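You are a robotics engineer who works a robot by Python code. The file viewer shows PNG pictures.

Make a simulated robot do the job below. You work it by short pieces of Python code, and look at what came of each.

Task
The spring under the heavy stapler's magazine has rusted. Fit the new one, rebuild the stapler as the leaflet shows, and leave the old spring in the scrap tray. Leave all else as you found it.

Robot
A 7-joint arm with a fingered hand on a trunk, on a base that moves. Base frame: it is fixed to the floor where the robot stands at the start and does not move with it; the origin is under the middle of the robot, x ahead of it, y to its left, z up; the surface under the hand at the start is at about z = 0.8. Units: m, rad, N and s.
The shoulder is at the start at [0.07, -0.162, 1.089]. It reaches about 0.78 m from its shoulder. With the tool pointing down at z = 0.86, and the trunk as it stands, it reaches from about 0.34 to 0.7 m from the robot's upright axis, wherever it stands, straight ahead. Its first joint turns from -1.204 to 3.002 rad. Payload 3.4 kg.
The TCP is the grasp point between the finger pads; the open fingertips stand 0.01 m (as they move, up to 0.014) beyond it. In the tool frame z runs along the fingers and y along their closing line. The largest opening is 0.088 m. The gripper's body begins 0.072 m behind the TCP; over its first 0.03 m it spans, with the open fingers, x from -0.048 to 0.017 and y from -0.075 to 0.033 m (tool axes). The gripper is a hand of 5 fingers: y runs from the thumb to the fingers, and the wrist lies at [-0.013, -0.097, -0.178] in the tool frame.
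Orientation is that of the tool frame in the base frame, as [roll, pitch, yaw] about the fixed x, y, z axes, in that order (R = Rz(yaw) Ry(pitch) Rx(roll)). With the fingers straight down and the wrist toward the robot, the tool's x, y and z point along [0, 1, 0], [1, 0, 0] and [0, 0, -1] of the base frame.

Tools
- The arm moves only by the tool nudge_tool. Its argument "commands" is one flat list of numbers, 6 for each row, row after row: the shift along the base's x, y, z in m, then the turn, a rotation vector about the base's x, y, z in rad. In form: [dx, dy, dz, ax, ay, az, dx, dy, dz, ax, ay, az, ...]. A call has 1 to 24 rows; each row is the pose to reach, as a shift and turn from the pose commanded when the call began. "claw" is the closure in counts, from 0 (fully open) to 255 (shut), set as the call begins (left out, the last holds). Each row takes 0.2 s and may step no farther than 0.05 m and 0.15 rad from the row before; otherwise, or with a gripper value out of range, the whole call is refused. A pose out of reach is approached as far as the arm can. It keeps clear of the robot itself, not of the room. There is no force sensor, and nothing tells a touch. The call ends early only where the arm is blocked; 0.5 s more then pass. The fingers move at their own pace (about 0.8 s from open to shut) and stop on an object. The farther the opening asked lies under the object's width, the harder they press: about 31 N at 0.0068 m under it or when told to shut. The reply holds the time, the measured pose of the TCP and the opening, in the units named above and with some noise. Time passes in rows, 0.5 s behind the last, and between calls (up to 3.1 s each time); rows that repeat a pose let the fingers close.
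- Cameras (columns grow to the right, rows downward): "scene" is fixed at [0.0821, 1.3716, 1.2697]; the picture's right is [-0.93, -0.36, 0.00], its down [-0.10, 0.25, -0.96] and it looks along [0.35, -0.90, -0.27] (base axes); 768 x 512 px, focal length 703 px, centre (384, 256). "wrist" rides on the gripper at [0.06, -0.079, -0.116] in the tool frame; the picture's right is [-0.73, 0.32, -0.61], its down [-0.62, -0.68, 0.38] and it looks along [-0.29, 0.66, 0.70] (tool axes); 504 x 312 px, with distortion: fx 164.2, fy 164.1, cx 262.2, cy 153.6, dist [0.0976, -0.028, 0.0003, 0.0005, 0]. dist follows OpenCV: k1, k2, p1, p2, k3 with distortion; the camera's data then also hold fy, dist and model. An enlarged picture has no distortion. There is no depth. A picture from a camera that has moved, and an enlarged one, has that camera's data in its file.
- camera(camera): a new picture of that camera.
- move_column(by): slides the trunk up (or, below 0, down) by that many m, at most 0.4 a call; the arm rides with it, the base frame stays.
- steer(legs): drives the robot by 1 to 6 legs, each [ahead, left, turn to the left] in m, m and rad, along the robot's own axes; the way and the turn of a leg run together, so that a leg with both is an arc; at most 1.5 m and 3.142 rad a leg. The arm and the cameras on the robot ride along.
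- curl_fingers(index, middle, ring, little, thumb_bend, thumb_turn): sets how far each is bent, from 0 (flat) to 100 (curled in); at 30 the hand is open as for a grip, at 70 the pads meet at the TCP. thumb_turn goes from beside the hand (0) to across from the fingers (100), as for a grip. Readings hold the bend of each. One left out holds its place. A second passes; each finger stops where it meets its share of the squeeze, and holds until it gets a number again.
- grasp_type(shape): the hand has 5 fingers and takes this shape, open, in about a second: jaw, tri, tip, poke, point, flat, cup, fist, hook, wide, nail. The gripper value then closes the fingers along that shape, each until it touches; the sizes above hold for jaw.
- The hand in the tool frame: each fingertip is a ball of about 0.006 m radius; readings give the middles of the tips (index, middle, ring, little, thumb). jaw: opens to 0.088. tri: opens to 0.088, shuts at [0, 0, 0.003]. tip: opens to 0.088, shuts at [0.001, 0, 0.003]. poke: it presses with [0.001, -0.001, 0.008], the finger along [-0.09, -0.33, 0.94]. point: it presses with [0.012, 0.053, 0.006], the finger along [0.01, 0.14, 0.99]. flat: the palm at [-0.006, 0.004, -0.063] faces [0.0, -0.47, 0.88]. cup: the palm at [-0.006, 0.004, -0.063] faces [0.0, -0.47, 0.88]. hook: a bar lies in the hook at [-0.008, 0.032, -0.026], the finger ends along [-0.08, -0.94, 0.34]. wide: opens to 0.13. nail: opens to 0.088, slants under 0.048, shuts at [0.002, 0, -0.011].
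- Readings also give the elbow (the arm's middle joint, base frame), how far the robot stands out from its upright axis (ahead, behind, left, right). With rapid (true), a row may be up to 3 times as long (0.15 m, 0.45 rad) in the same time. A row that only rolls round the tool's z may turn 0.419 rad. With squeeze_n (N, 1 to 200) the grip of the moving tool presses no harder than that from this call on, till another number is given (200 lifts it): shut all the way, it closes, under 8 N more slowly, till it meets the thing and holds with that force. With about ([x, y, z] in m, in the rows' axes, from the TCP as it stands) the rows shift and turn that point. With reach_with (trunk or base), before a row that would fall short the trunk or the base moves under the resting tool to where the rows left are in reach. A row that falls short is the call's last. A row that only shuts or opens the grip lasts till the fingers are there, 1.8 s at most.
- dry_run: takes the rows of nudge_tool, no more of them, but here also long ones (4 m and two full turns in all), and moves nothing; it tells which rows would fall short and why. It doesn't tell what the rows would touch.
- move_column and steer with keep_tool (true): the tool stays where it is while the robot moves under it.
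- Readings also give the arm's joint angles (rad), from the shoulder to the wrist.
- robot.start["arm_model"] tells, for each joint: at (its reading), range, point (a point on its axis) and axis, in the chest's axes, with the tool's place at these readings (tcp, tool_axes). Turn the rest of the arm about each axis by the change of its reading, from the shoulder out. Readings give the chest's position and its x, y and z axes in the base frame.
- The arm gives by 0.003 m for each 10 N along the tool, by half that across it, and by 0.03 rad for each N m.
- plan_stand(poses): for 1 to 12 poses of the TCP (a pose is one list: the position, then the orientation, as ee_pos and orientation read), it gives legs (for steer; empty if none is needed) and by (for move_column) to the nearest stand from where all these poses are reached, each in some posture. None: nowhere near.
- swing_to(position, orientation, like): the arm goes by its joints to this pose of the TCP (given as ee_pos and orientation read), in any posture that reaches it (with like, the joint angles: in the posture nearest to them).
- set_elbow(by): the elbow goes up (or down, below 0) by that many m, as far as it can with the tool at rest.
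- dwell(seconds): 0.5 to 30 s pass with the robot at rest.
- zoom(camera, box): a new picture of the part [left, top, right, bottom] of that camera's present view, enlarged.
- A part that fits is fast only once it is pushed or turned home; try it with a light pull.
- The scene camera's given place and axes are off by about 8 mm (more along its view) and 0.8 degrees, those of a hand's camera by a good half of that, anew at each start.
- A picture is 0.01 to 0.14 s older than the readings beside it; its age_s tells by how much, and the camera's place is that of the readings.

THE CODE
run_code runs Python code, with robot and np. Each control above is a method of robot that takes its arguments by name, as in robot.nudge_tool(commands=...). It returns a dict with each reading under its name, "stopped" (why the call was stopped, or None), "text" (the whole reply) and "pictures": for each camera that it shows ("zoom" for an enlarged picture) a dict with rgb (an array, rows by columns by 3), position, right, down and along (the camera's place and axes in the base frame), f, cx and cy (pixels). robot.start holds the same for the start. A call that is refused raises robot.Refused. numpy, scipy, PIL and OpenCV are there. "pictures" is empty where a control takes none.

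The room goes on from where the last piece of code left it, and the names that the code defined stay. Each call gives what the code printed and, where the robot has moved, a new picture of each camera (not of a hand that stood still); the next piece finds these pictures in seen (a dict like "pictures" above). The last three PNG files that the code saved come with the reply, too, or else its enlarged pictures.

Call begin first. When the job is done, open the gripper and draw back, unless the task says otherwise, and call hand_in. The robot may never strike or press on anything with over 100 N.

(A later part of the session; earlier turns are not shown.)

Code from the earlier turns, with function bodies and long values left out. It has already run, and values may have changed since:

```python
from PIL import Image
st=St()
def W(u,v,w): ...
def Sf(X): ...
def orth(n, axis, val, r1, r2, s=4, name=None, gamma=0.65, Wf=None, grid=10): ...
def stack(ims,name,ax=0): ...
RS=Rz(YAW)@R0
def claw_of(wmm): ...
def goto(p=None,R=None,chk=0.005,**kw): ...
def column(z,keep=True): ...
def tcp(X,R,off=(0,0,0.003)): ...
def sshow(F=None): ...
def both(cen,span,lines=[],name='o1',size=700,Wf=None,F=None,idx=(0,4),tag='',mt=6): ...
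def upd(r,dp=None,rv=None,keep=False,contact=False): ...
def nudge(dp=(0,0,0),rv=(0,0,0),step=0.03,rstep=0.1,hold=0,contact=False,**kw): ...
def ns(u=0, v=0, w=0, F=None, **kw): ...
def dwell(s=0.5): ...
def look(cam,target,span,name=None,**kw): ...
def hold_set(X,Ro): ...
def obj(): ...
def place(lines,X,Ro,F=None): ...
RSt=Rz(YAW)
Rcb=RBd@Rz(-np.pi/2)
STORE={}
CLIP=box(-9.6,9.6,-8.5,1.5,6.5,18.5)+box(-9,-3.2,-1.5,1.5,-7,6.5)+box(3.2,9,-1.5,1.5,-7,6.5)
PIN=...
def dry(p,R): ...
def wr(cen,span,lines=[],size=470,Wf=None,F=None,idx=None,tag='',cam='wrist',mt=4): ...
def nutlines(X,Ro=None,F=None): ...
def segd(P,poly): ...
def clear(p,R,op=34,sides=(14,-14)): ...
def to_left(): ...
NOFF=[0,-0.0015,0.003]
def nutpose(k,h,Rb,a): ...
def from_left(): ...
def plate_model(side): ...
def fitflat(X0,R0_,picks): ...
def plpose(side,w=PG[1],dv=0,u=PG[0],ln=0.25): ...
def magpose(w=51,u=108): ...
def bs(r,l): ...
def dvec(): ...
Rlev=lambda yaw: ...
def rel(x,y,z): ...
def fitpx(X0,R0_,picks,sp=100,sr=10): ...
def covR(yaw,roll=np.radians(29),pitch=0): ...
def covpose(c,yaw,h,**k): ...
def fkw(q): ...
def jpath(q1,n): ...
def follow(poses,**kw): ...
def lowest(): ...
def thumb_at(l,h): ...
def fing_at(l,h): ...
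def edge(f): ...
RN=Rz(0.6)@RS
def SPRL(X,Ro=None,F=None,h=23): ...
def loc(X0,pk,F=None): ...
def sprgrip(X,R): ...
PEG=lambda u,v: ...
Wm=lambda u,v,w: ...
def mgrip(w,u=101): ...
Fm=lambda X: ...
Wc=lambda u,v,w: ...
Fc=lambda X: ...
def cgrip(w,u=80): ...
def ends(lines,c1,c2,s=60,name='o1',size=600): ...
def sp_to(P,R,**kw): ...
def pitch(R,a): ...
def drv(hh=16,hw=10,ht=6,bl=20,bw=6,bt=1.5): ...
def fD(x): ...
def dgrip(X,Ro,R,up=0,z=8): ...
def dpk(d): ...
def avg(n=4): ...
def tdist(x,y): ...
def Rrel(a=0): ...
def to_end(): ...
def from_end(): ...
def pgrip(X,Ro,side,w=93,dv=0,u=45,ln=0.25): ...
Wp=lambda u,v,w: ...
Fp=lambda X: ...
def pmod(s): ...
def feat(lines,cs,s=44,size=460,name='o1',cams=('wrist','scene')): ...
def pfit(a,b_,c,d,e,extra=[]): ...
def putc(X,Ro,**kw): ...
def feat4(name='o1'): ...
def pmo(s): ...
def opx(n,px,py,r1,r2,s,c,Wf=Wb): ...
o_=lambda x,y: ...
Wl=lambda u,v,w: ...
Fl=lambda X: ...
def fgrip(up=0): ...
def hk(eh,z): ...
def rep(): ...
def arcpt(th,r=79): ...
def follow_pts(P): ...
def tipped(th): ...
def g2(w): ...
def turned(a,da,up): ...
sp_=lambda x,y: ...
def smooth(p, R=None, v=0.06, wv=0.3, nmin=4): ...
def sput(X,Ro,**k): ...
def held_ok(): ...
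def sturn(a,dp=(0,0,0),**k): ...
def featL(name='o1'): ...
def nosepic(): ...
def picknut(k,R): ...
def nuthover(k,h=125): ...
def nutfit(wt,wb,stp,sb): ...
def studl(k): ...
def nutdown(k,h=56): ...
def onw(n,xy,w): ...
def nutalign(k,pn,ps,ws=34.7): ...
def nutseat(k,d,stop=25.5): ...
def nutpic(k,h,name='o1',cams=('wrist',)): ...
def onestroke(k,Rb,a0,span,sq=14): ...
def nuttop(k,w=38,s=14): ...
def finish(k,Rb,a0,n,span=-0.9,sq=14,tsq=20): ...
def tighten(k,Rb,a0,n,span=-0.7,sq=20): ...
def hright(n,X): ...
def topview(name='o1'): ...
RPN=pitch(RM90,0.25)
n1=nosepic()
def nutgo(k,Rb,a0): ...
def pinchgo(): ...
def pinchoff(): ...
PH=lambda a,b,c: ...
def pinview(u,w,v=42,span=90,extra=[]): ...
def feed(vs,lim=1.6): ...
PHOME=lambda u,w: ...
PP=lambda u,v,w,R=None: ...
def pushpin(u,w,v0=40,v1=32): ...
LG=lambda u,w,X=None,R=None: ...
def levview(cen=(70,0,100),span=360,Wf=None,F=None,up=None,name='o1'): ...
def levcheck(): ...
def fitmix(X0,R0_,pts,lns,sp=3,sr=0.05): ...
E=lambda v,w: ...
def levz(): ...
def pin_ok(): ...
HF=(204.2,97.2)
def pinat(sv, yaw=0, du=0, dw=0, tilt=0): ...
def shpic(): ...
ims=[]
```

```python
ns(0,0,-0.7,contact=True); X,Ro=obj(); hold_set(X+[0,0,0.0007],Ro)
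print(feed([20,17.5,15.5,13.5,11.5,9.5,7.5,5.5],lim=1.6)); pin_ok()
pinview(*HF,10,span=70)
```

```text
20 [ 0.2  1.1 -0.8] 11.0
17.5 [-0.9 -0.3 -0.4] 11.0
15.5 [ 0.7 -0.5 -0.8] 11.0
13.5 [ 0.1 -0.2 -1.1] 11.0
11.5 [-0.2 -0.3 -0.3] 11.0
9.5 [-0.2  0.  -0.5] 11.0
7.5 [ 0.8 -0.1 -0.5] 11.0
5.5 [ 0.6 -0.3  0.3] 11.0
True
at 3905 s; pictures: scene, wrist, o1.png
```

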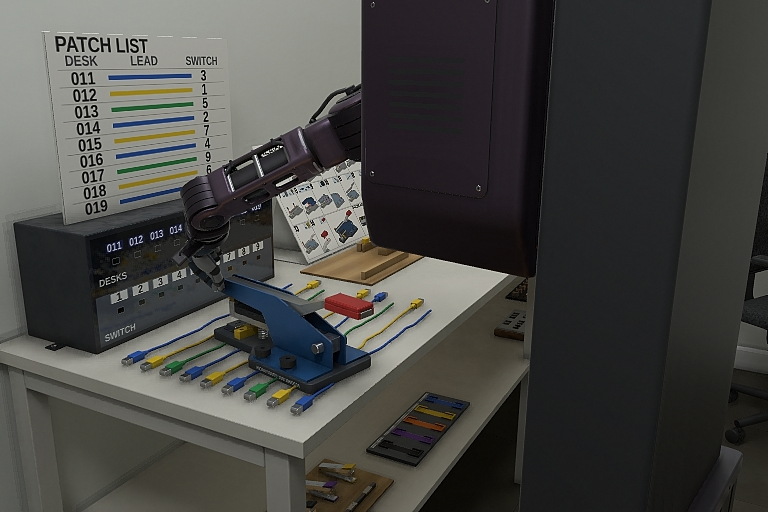

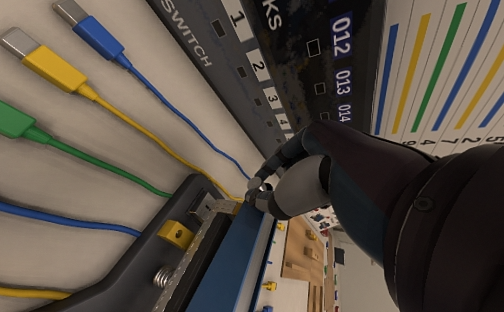

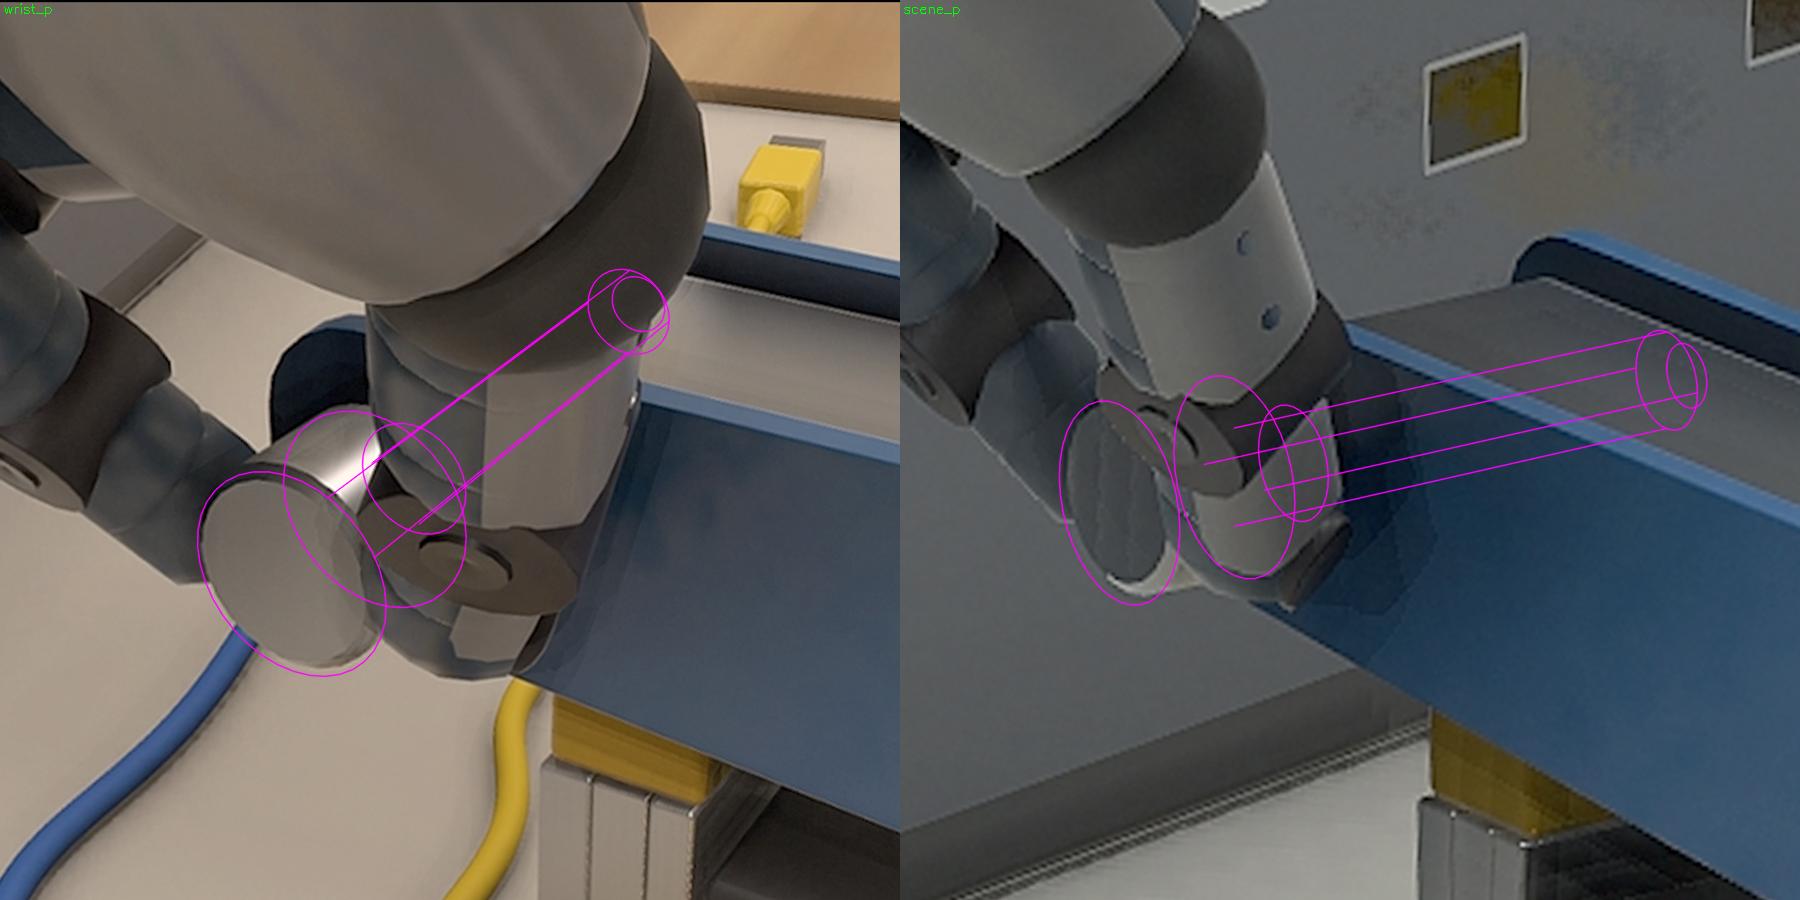

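```python
ns(0,0,-0.4,contact=True)
print(feed([4,2.8,1.6,0.4,-0.6],lim=1.5)); pin_ok()
both((204,18,97),50,PHOME(204.3,97),idx=(),size=800)
```

```text
4 [ 0.7  0.2 -0.5] 11.0
2.8 [ 0.9 -0.6  0.1] 11.0
1.6 [ 0.4  1.2 -0.2] 11.0
0.4 [0.8 2.1 0.3] 11.1
False
at 3909 s; pictures: scene, wrist, o1.png
```

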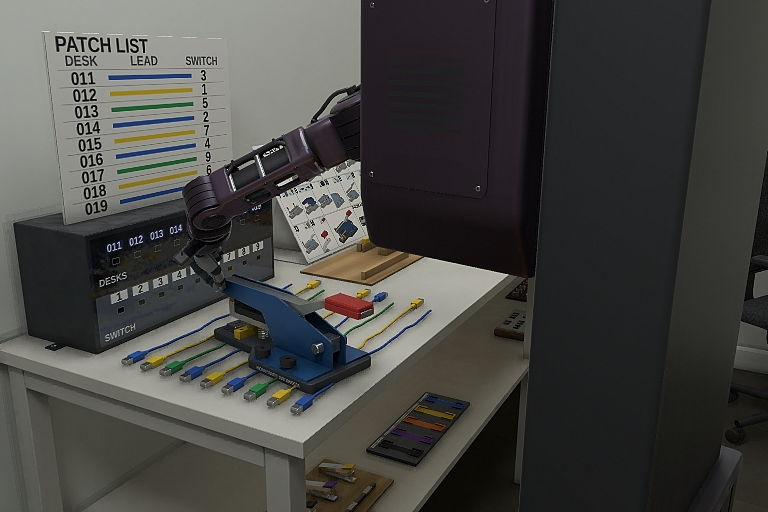

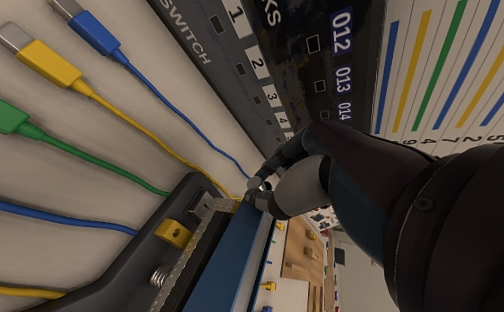

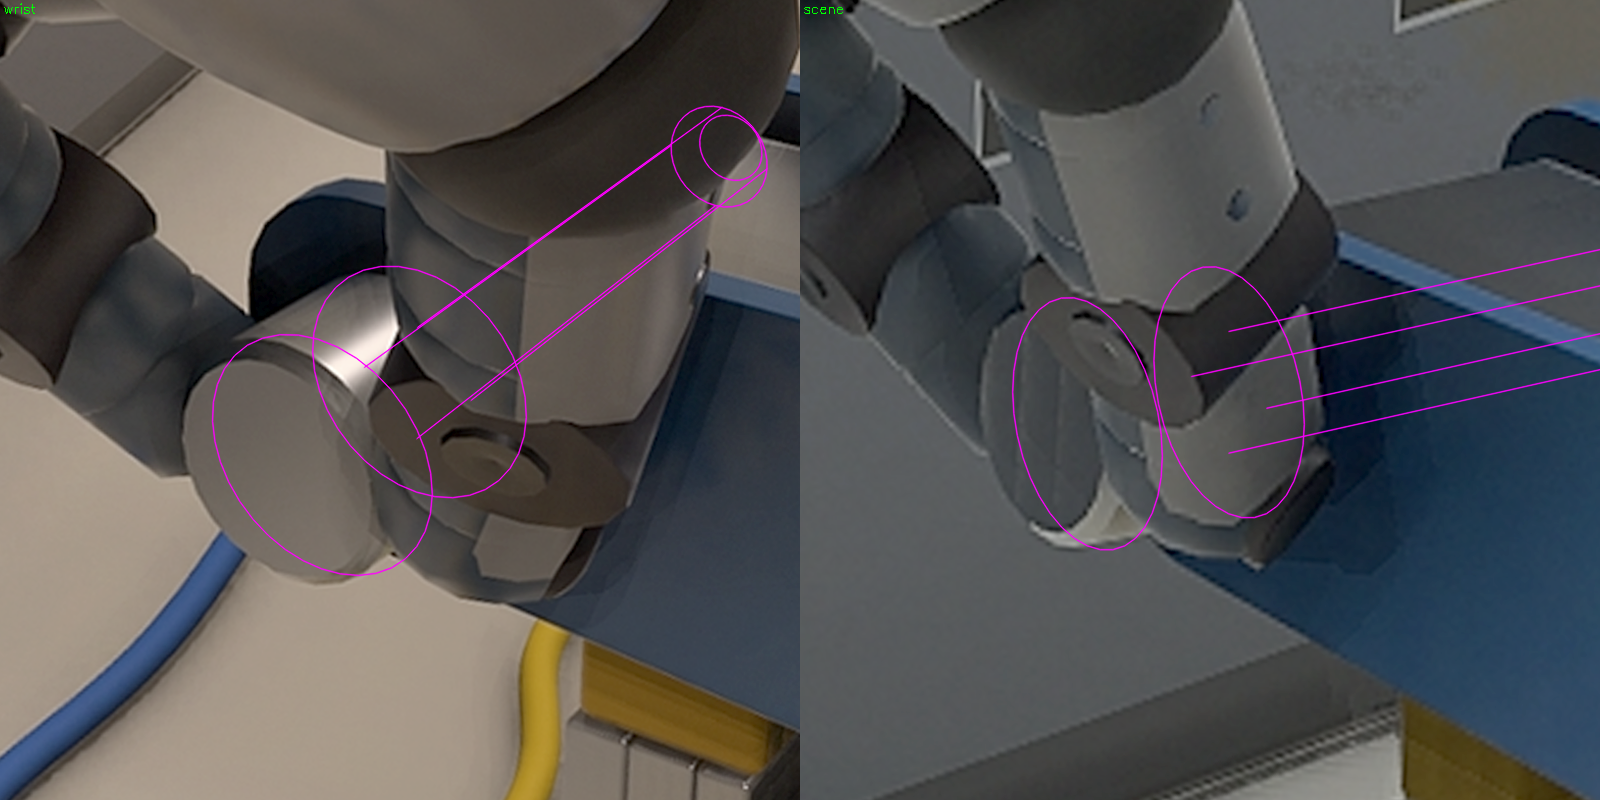

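```python
def headpic(): return wr((204.3,24,97),30,PHOME(204.3,97),size=400,cam='scene',mt=6)
ims=[]
ns(0,2.6,0,step=0.001,hold=1,contact=True)
ns(0,0,-0.9,step=0.001,hold=1,contact=True); ns(0,-2.6,0,step=0.0007,hold=2,contact=True); d=st.dev@RSt*1000; print(d.round(1)); ims.append(headpic())
stack(ims,'o2',1); both((204,18,97),50,PHOME(204.3,97),idx=(),size=800)
```

```text
[0.7 0.3 0.8]
at 3912 s; pictures: scene, wrist, o2.png, o1.png
```

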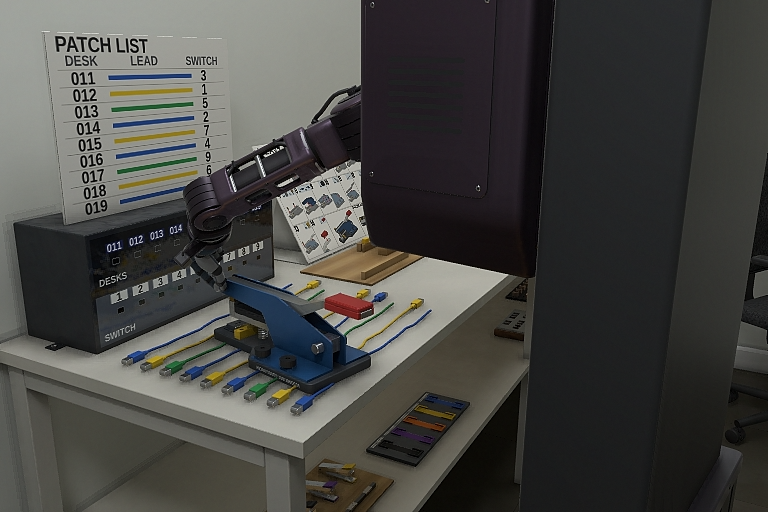

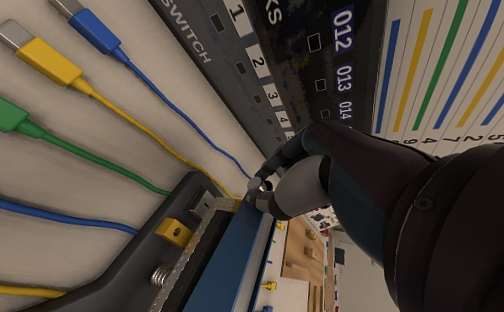

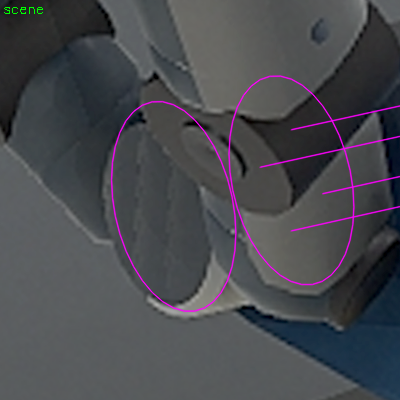

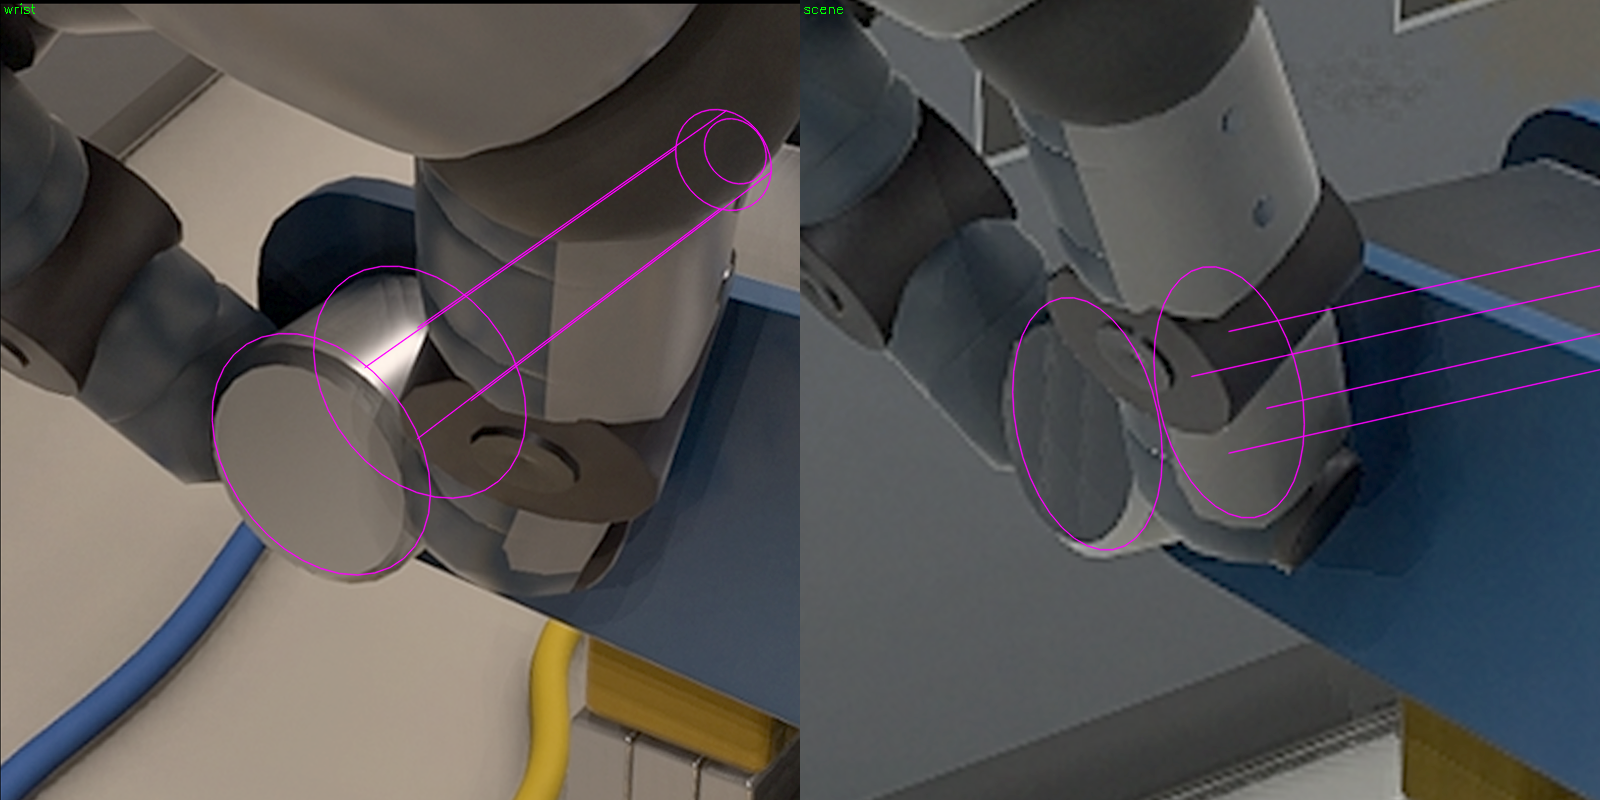

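```python
ns(0,-0.7,0,hold=2,contact=True); print((st.dev@RSt*1000).round(1)); ns(0,0.5,0.3,contact=True)
nudge(claw=claw_of(27),hold=4,contact=True); ns(0,20,0,step=0.004,hold=1)
pushpin(204.3,96.8,v0=40,v1=33)
ns(0,10,50,step=0.01); ns(0,0,50,step=0.02); goto(W(190,20,200),RN); print(st.q.round(2))
print(dry(W(270,-19,150),RN).split('\n')[0]); print(dry(W(235,-19,150),RN).split('\n')[0])
Image.fromarray(wr((204.3,22,97),40,PHOME(204.3,97),size=600,cam='scene',mt=6)).save('o2.png')
```

```text
[0.7 0.9 0.8]
[(np.float64(37.0), [0.5, 0.1, -0.2]), (np.float64(35.8), [0.2, 1.1, -0.8]), (np.float64(34.6), [-0.5, 1.7, -0.1])]
[ 1.42  0.73 -1.62  1.15  1.63 -0.75 -0.17]
would fall short: row 1 (row 1: the arm is stretched; short by 0.033 m and 0.0 rad; no clear posture reaches the last pose from here; it does with the base 0.1 m ahead and 0.0 to the left; with reach_with the robot looks for a place from which the rows are in reach)
every row is in reach
at 3932 s; pictures: scene, wrist, o2.png
```

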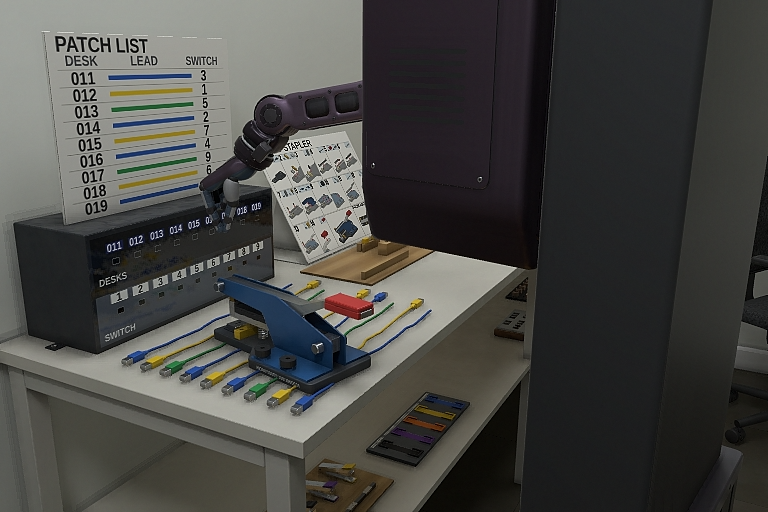

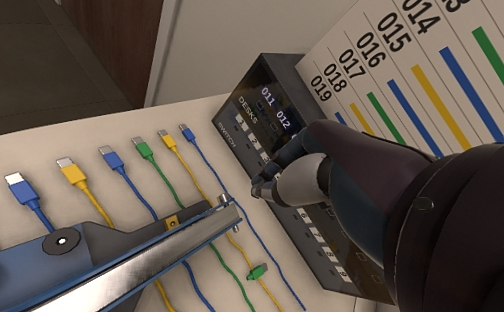

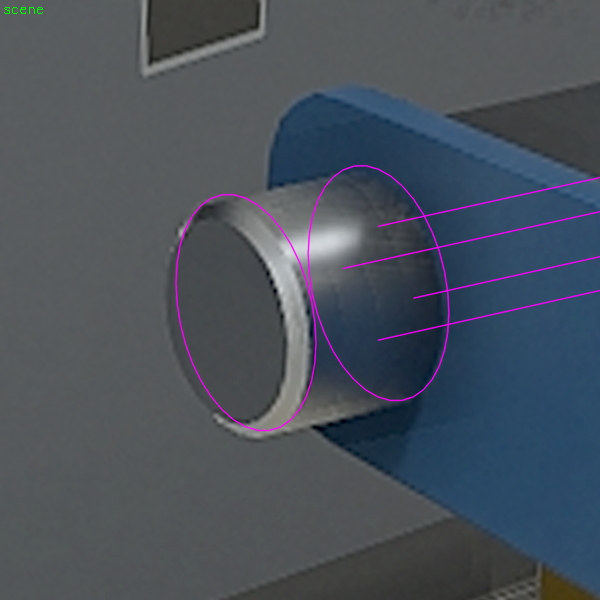

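```python
goto(W(225,-22,140),RN,hold=2); print(st.q.round(2))
V=look('wrist',W(200,-5,97),0.09,'wrist_tv',w=1200,h=1200,maxt=10,savef=False); print('cam',Sf(V['position']).round(1))
a=orth('wrist_tv','w',97,(180,225),(-35,35),s=14,grid=5); stack([a],'o1',1)
```

```text
[ 1.25  0.51 -1.42  0.54  1.87 -0.8  -0.75]
cam [121.8 -17.  261.4]
at 3934 s; pictures: scene, wrist, o1.png
```

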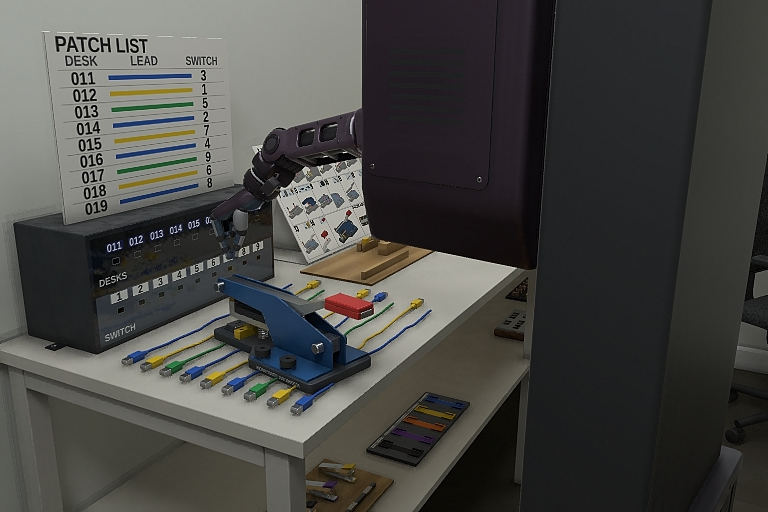

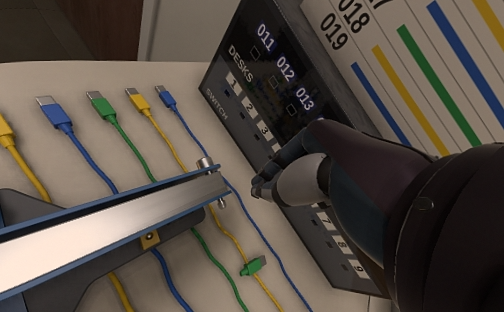

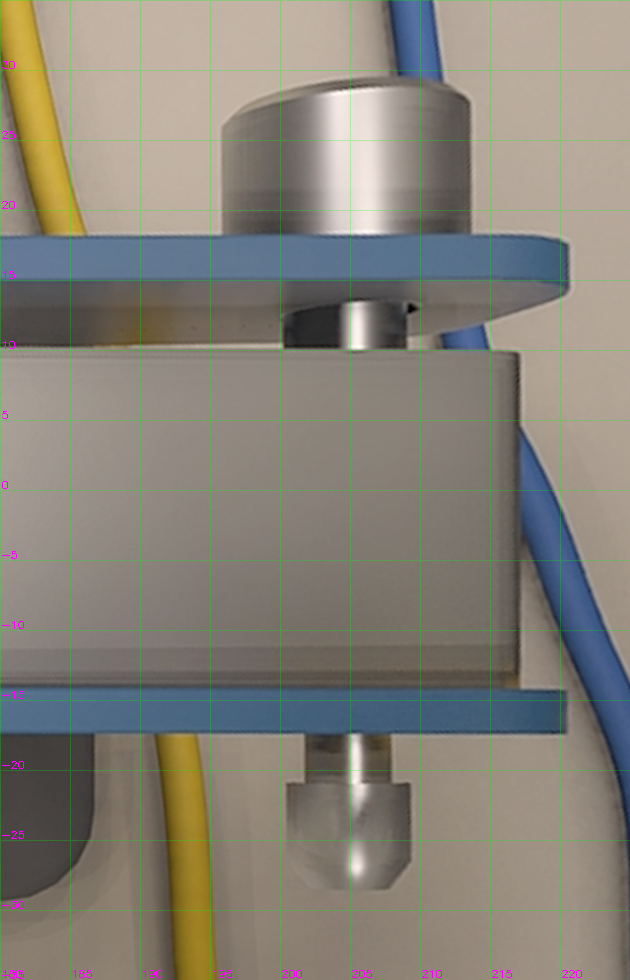

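```python
stack([n1,nosepic()],'o2',1)
V=look('wrist',W(145,0,109),0.17,'wrist_tv',w=1500,h=1500,maxt=10,savef=False)
_=orth('wrist_tv','w',109.3,(60,225),(-30,30),s=10,name='o1',grid=10)
```

```text
at 3934 s; pictures: o2.png, o1.png
```

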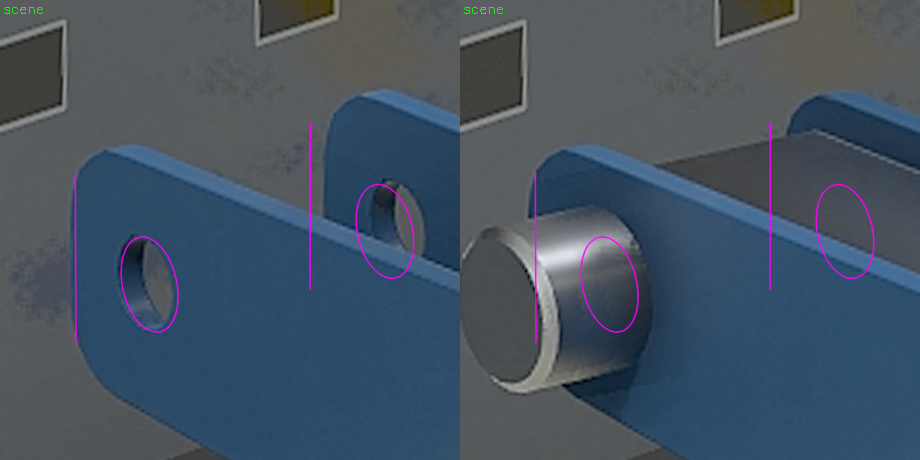

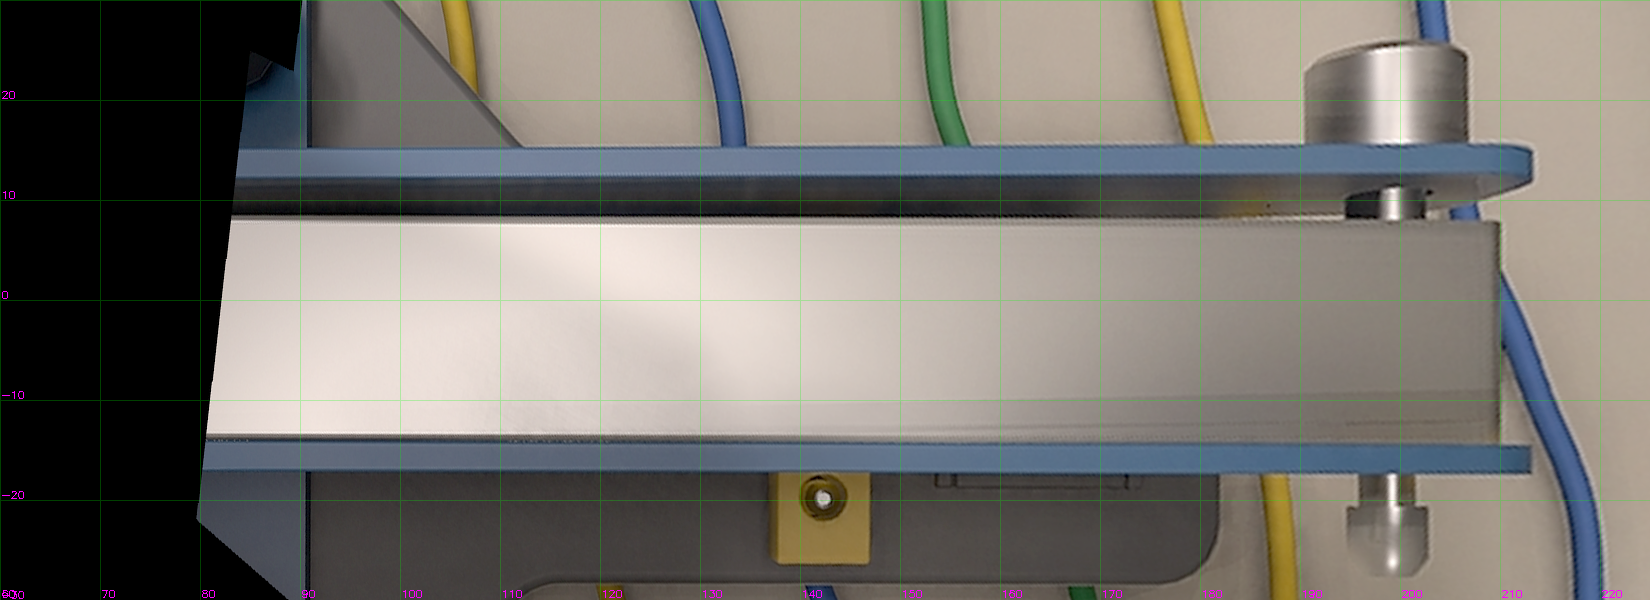

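```python
goto(W(190,0,200),RN); column(1.30); upd(robot.grasp_type(shape='tri'),keep=True); nudge(claw=claw_of(46),hold=1)
goto(W(150,0,200),RN); goto(W(150,0,200),RPN); print(st.q.round(2))
goto(tcp(W(174,0,140),RPN,NOFF),RPN); goto(tcp(W(174,0,101),RPN,NOFF),RPN,step=0.008,hold=2); sshow(); ims=[nosepic()]
nudge(claw=claw_of(28),squeeze_n=32,hold=3,contact=True); nudge(claw=claw_of(22),hold=5,contact=True); sshow(); ims.append(nosepic())
dwell(10); sshow(); ims.append(nosepic()); print((st.dev@RSt*1000).round(1))
nudge(claw=claw_of(44),hold=3,contact=True); ims.append(nosepic()); stack(ims,'o1',1)
```

```text
[ 1.62  0.4  -2.2   1.26  1.23 -1.42  2.69]
tcp [173.2  -1.9 103.6] idx [180.7 -29.3 100.6] mid [167.5 -31.2  98.8] th [173.8  27.8 101. ] w 45.9 q [ 1.35  0.23 -2.22  0.78  1.23 -1.23  2.56]
tcp [173.2  -1.9 103.6] idx [181.4 -22.3 102.4] mid [166.9 -22.7  97.9] th [173.8  18.2 100.9] w 26.0 q [ 1.35  0.22 -2.21  0.78  1.23 -1.23  2.56]
tcp [172.9   2.3 102.6] idx [182.  -20.8 101. ] mid [167.1 -20.9  95.7] th [173.6  20.9 100.3] w 24.9 q [ 1.35  0.22 -2.21  0.78  1.23 -1.23  2.56]
[-0.4  4.2 -1.1]
at 3963 s; pictures: scene, wrist, o1.png
```

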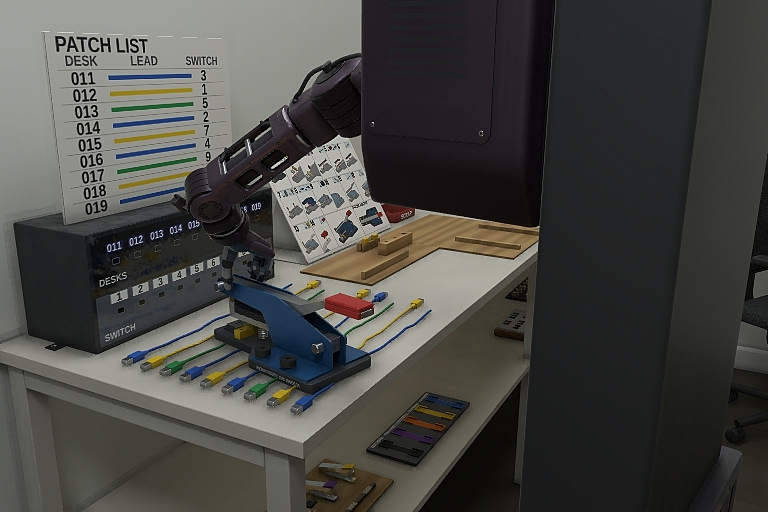

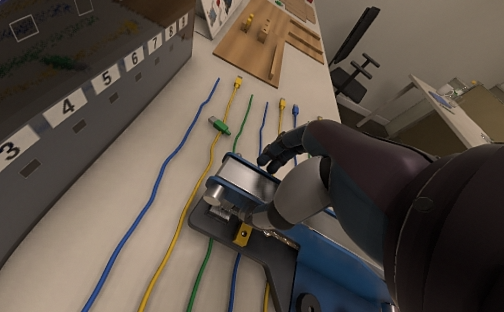

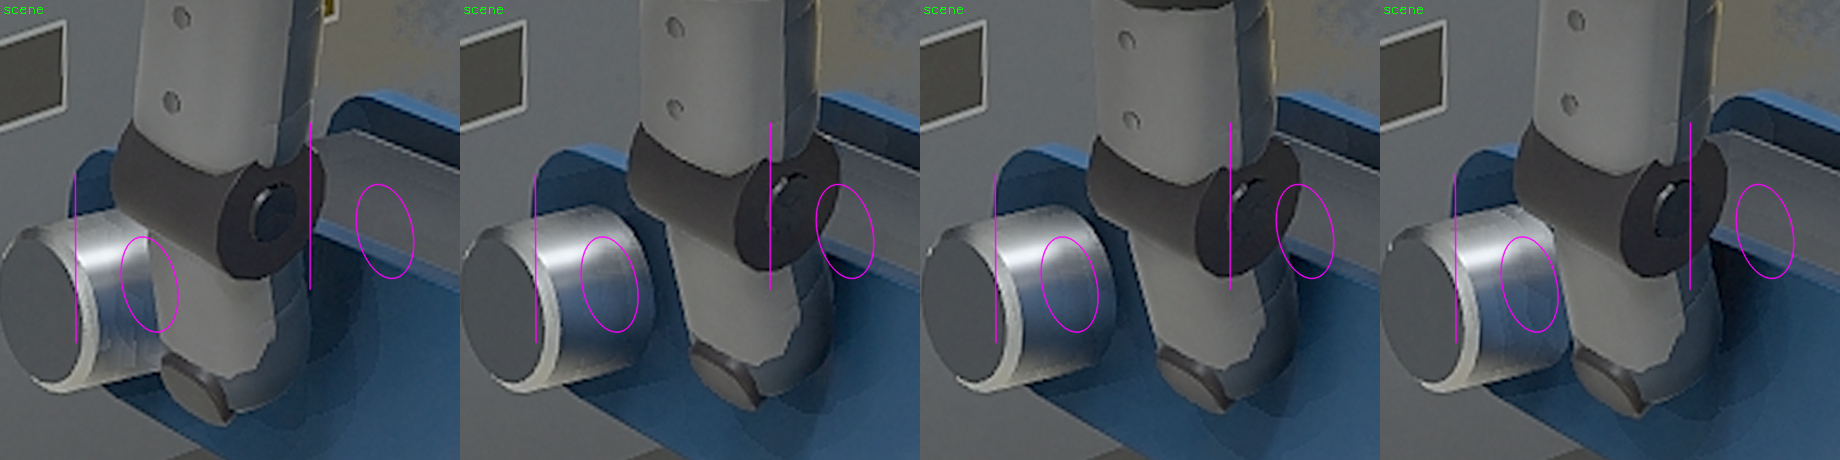

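```python
nudge(hold=1); sshow()
a=wr((0,54,33),36,nutlines(W(0,54,23)),size=460,cam='scene',mt=6); b=wr((-32,22,54),36,PHOME(-32.2,53.6),size=460,cam='scene',mt=6); ims=[a,b]
goto(tcp(W(174,2.0,101),RPN,NOFF),RPN,hold=1)
nudge(claw=claw_of(28),squeeze_n=32,hold=3,contact=True); print((st.dev@RSt*1000).round(1))
nudge(claw=claw_of(22),hold=5,contact=True); print((st.dev@RSt*1000).round(1)); 
for i in range(4):
    nudge(hold=6,contact=True); d=st.dev@RSt*1000; print(d.round(1))
    ns(0,float(np.clip(d[1]+1.0,-1.5,1.5)),0,contact=True)
nudge(hold=15,contact=True); print((st.dev@RSt*1000).round(1)); sshow(); ims.append(nosepic())
ns(0,-1,0,contact=True,claw=claw_of(46),hold=3); nudge(hold=1); sshow(); ims.append(nosepic()); stack(ims,'o1',1)
```

```text
tcp [173.2  -2.6 103.7] idx [180.5 -30.7 102.9] mid [167.4 -30.7  98.7] th [174.6  26.3 101. ] w 43.1 q [ 1.35  0.23 -2.22  0.78  1.23 -1.23  2.56]
[-0.7 -1.4  0.2]
[-0.7 -1.3 -0.3]
[-0.7 -1.3 -0.2]
[-0.7 -1.  -0.2]
[-0.7 -1.  -0.2]
[-0.7 -1.  -0.2]
[-0.7 -1.  -0.2]
tcp [173.4   0.9 103.9] idx [181.9 -20.4 103.3] mid [168.  -20.4  99.4] th [174.   20.9 102.1] w 25.9 q [ 1.35  0.22 -2.21  0.79  1.23 -1.23  2.57]
tcp [173.4  -0.1 103.9] idx [180.6 -27.7 103.2] mid [167.6 -29.6  99.3] th [173.8  29.6 102.8] w 45.2 q [ 1.35  0.23 -2.21  0.78  1.23 -1.23  2.57]
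at 3981 s; pictures: scene, wrist, o1.png
```

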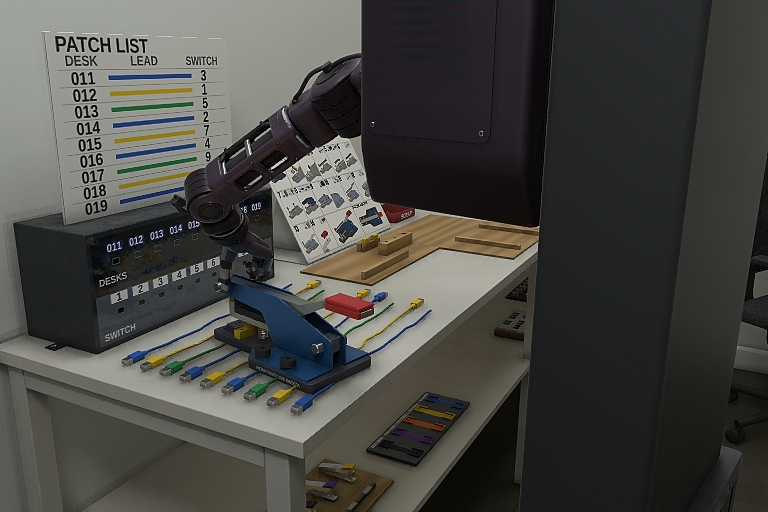

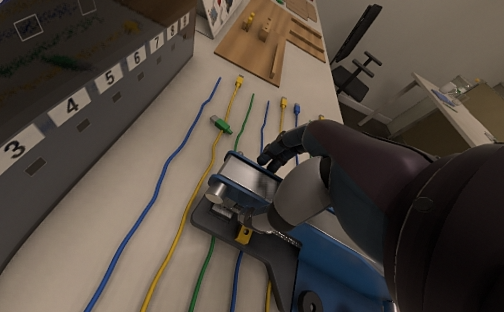

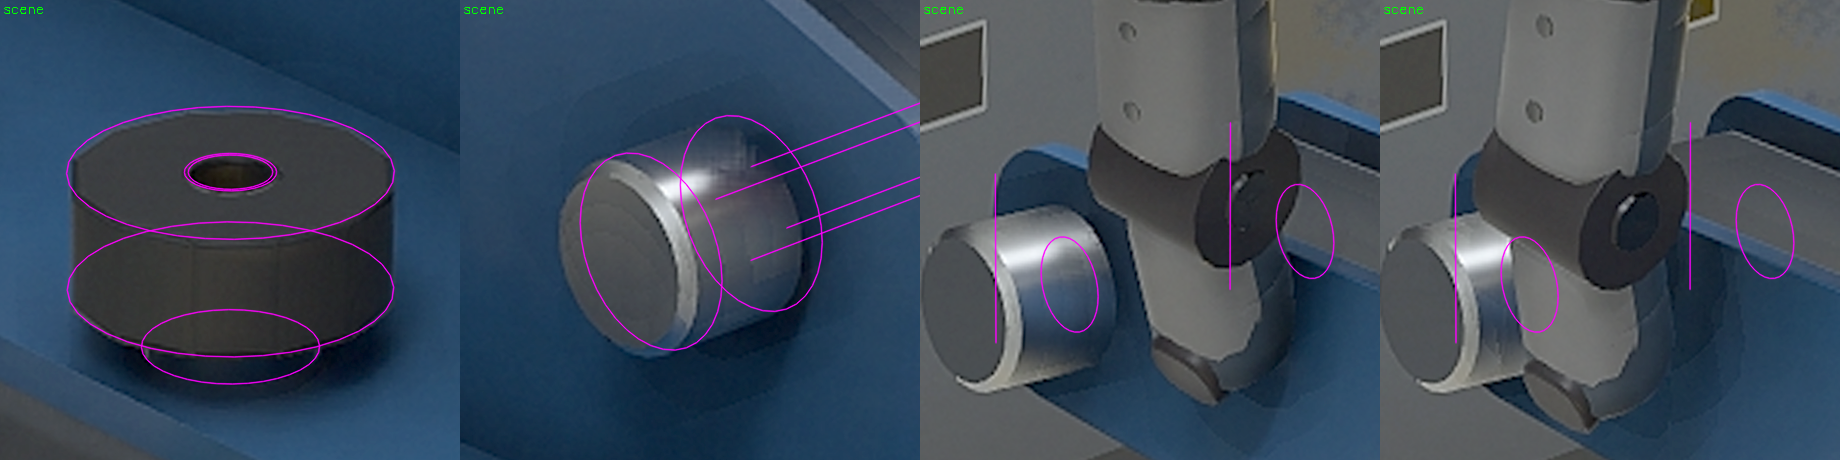

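```python
import inspect
print(Sf(st.p), st.r['robot x, y, heading'], st.r['chest position'])
p=Sf(st.p)
goto(W(p[0],p[1],150),RPN,step=0.012); goto(W(150,0,200),RPN); goto(W(120,0,215),RN); nudge(claw=claw_of(34),hold=1)
print(st.q)
both((70,0,70),360,place(PIN,W(-32.2,0,53.6),RSt)+place(PIN,W(204.3,0,97),RSt),idx=(),size=1000)
print(CLIP); print(PIN); print(STORE.keys()); print(Rcb, RS, RN)
```

```text
), np.float64(-0.6945927106677201)), (np.float64(-3.7587704831436337), np.float64(-26.5), np.float64(-1.3680805733026746)), (np.float64(-3.4641016151377553), np.float64(-26.5), np.float64(-1.999999999999999)), (np.float64(-3.064177772475912), np.float64(-26.5), np.float64(-2.571150438746157)), (np.float64(-2.571150438746158), np.float64(-26.5), np.float64(-3.0641777724759116)), (np.float64(-2.0000000000000018), np.float64(-26.5), np.float64(-3.4641016151377535)), (np.float64(-1.3680805733026775), np.float64(-26.5), np.float64(-3.758770483143633)), (np.float64(-0.6945927106677213), np.float64(-26.5), np.float64(-3.939231012048832)), (np.float64(-7.347880794884119e-16), np.float64(-26.5), np.float64(-4.0)), (np.float64(0.6945927106677199), np.float64(-26.5), np.float64(-3.9392310120488325)), (np.float64(1.3680805733026726), np.float64(-26.5), np.float64(-3.758770483143634)), (np.float64(2.0000000000000004), np.float64(-26.5), np.float64(-3.4641016151377544)), (np.float64(2.571150438746157), np.float64(-26.5), np.float64(-3.0641777724759125)), (np.float64(3.064177772475911), np.float64(-26.5), np.float64(-2.5711504387461583)), (np.float64(3.4641016151377535), np.float64(-26.5), np.float64(-2.0000000000000018)), (np.float64(3.7587704831436324), np.float64(-26.5), np.float64(-1.3680805733026777)), (np.float64(3.939231012048832), np.float64(-26.5), np.float64(-0.6945927106677215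)), (np.float64(4.0), np.float64(-26.5), np.float64(-9.797174393178826e-16))], [(np.float64(8.0), np.float64(26.5), np.float64(0.0)), (np.float64(7.878462024097664), np.float64(26.5), np.float64(1.3891854213354426)), (np.float64(7.517540966287267), np.float64(26.5), np.float64(2.7361611466053497)), (np.float64(6.92820323027551), np.float64(26.5), np.float64(3.9999999999999996)), (np.float64(6.128355544951824), np.float64(26.5), np.float64(5.142300877492314)), (np.float64(5.142300877492315), np.float64(26.5), np.float64(6.128355544951824)), (np.float64(4.000000000000001), np.float64(26.5), np.float64(6.928203230275509)), (np.float64(2.7361611466053506), np.float64(26.5), np.float64(7.5175409662872665)), (np.float64(1.3891854213354433), np.float64(26.5), np.float64(7.878462024097664)), (np.float64(4.898587196589413e-16), np.float64(26.5), np.float64(8.0)), (np.float64(-1.3891854213354424), np.float64(26.5), np.float64(7.878462024097664)), (np.float64(-2.7361611466053497), np.float64(26.5), np.float64(7.517540966287267)), (np.float64(-3.9999999999999982), np.float64(26.5), np.float64(6.92820323027551)), (np.float64(-5.142300877492315), np.float64(26.5), np.float64(6.128355544951824)), (np.float64(-6.128355544951823), np.float64(26.5), np.float64(5.142300877492316)), (np.float64(-6.92820323027551), np.float64(26.5), np.float64(3.9999999999999996)), (np.float64(-7.5175409662872665), np.float64(26.5), np.float64(2.736161146605351)), (np.float64(-7.878462024097664), np.float64(26.5), np.float64(1.3891854213354455)), (np.float64(-8.0), np.float64(26.5), np.float64(9.797174393178826e-16)), (np.float64(-7.878462024097665), np.float64(26.5), np.float64(-1.3891854213354402)), (np.float64(-7.517540966287267), np.float64(26.5), np.float64(-2.7361611466053493)), (np.float64(-6.9282032302755105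), np.float64(26.5), np.float64(-3.999999999999998)), (np.float64(-6.128355544951824), np.float64(26.5), np.float64(-5.142300877492314)), (np.float64(-5.142300877492316), np.float64(26.5), np.float64(-6.128355544951823)), (np.float64(-4.0000000000000036), np.float64(26.5), np.float64(-6.928203230275507)), (np.float64(-2.736161146605355), np.float64(26.5), np.float64(-7.517540966287266)), (np.float64(-1.3891854213354426), np.float64(26.5), np.float64(-7.878462024097664)), (np.float64(-1.4695761589768238e-15), np.float64(26.5), np.float64(-8.0)), (np.float64(1.3891854213354398), np.float64(26.5), np.float64(-7.878462024097665)), (np.float64(2.7361611466053453), np.float64(26.5), np.float64(-7.517540966287268)), (np.float64(4.000000000000001), np.float64(26.5), np.float64(-6.928203230275509)), (np.float64(5.142300877492314), np.float64(26.5), np.float64(-6.128355544951825)), (np.float64(6.128355544951822), np.float64(26.5), np.float64(-5.142300877492317)), (np.float64(6.928203230275507), np.float64(26.5), np.float64(-4.0000000000000036)), (np.float64(7.517540966287265), np.float64(26.5), np.float64(-2.7361611466053555)), (np.float64(7.878462024097664), np.float64(26.5), np.float64(-1.389185421335443)), (np.float64(8.0), np.float64(26.5), np.float64(-1.959434878635765e-15))], [(np.float64(8.0), np.float64(15.6), np.float64(0.0)), (np.float64(7.878462024097664), np.float64(15.6), np.float64(1.3891854213354426)), (np.float64(7.517540966287267), np.float64(15.6), np.float64(2.7361611466053497)), (np.float64(6.92820323027551), np.float64(15.6), np.float64(3.9999999999999996)), (np.float64(6.128355544951824), np.float64(15.6), np.float64(5.142300877492314)), (np.float64(5.142300877492315), np.float64(15.6), np.float64(6.128355544951824)), (np.float64(4.000000000000001), np.float64(15.6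), np.float64(6.928203230275509)), (np.float64(2.7361611466053506), np.float64(15.6), np.float64(7.5175409662872665)), (np.float64(1.3891854213354433), np.float64(15.6), np.float64(7.878462024097664)), (np.float64(4.898587196589413e-16), np.float64(15.6), np.float64(8.0)), (np.float64(-1.3891854213354424), np.float64(15.6), np.float64(7.878462024097664)), (np.float64(-2.7361611466053497), np.float64(15.6), np.float64(7.517540966287267)), (np.float64(-3.9999999999999982), np.float64(15.6), np.float64(6.92820323027551)), (np.float64(-5.142300877492315), np.float64(15.6), np.float64(6.128355544951824)), (np.float64(-6.128355544951823), np.float64(15.6), np.float64(5.142300877492316)), (np.float64(-6.92820323027551), np.float64(15.6), np.float64(3.9999999999999996)), (np.float64(-7.5175409662872665), np.float64(15.6), np.float64(2.736161146605351)), (np.float64(-7.878462024097664), np.float64(15.6), np.float64(1.3891854213354455)), (np.float64(-8.0), np.float64(15.6), np.float64(9.797174393178826e-16)), (np.float64(-7.878462024097665), np.float64(15.6), np.float64(-1.3891854213354402)), (np.float64(-7.517540966287267), np.float64(15.6), np.float64(-2.7361611466053493)), (np.float64(-6.9282032302755105), np.float64(15.6), np.float64(-3.999999999999998)), (np.float64(-6.128355544951824), np.float64(15.6), np.float64(-5.142300877492314)), (np.float64(-5.142300877492316), np.float64(15.6), np.float64(-6.128355544951823)), (np.float64(-4.0000000000000036), np.float64(15.6), np.float64(-6.928203230275507)), (np.float64(-2.736161146605355), np.float64(15.6), np.float64(-7.517540966287266)), (np.float64(-1.3891854213354426), np.float64(15.6), np.float64(-7.878462024097664)), (np.float64(-1.4695761589768238e-15), np.float64(15.6), np.float64(-8.0)), (np.float64(1.3891854213354398), np.float64(15.6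), np.float64(-7.878462024097665)), (np.float64(2.7361611466053453), np.float64(15.6), np.float64(-7.517540966287268)), (np.float64(4.000000000000001), np.float64(15.6), np.float64(-6.928203230275509)), (np.float64(5.142300877492314), np.float64(15.6), np.float64(-6.128355544951825)), (np.float64(6.128355544951822), np.float64(15.6), np.float64(-5.142300877492317)), (np.float64(6.928203230275507), np.float64(15.6), np.float64(-4.0000000000000036)), (np.float64(7.517540966287265), np.float64(15.6), np.float64(-2.7361611466053555)), (np.float64(7.878462024097664), np.float64(15.6), np.float64(-1.389185421335443)), (np.float64(8.0), np.float64(15.6), np.float64(-1.959434878635765e-15))], [(4, -26.5, 0), (4, 15.6, 0)], [(-4, -26.5, 0), (-4, 15.6, 0)], [(0, -26.5, 4), (0, 15.6, 4)], [(0, -26.5, -4), (0, 15.6, -4)]]
dict_keys(['clipF', 'clipR', 'pinF', 'lever', 'pinR', 'nRF', 'nRR', 'nLR', 'nLF', 'plL', 'plR', 'cover'])
[[-0.1376  0.9905  0.    ]
 [-0.9905 -0.1376  0.    ]
 [ 0.      0.      1.    ]] [[ 0.3445  0.9388  0.    ]
 [ 0.9388 -0.3445  0.    ]
 [ 0.      0.     -1.    ]] [[-0.2457  0.9693  0.    ]
 [ 0.9693  0.2457  0.    ]
 [ 0.      0.     -1.    ]]
at 3990 s; pictures: scene, wrist, o1.png
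```

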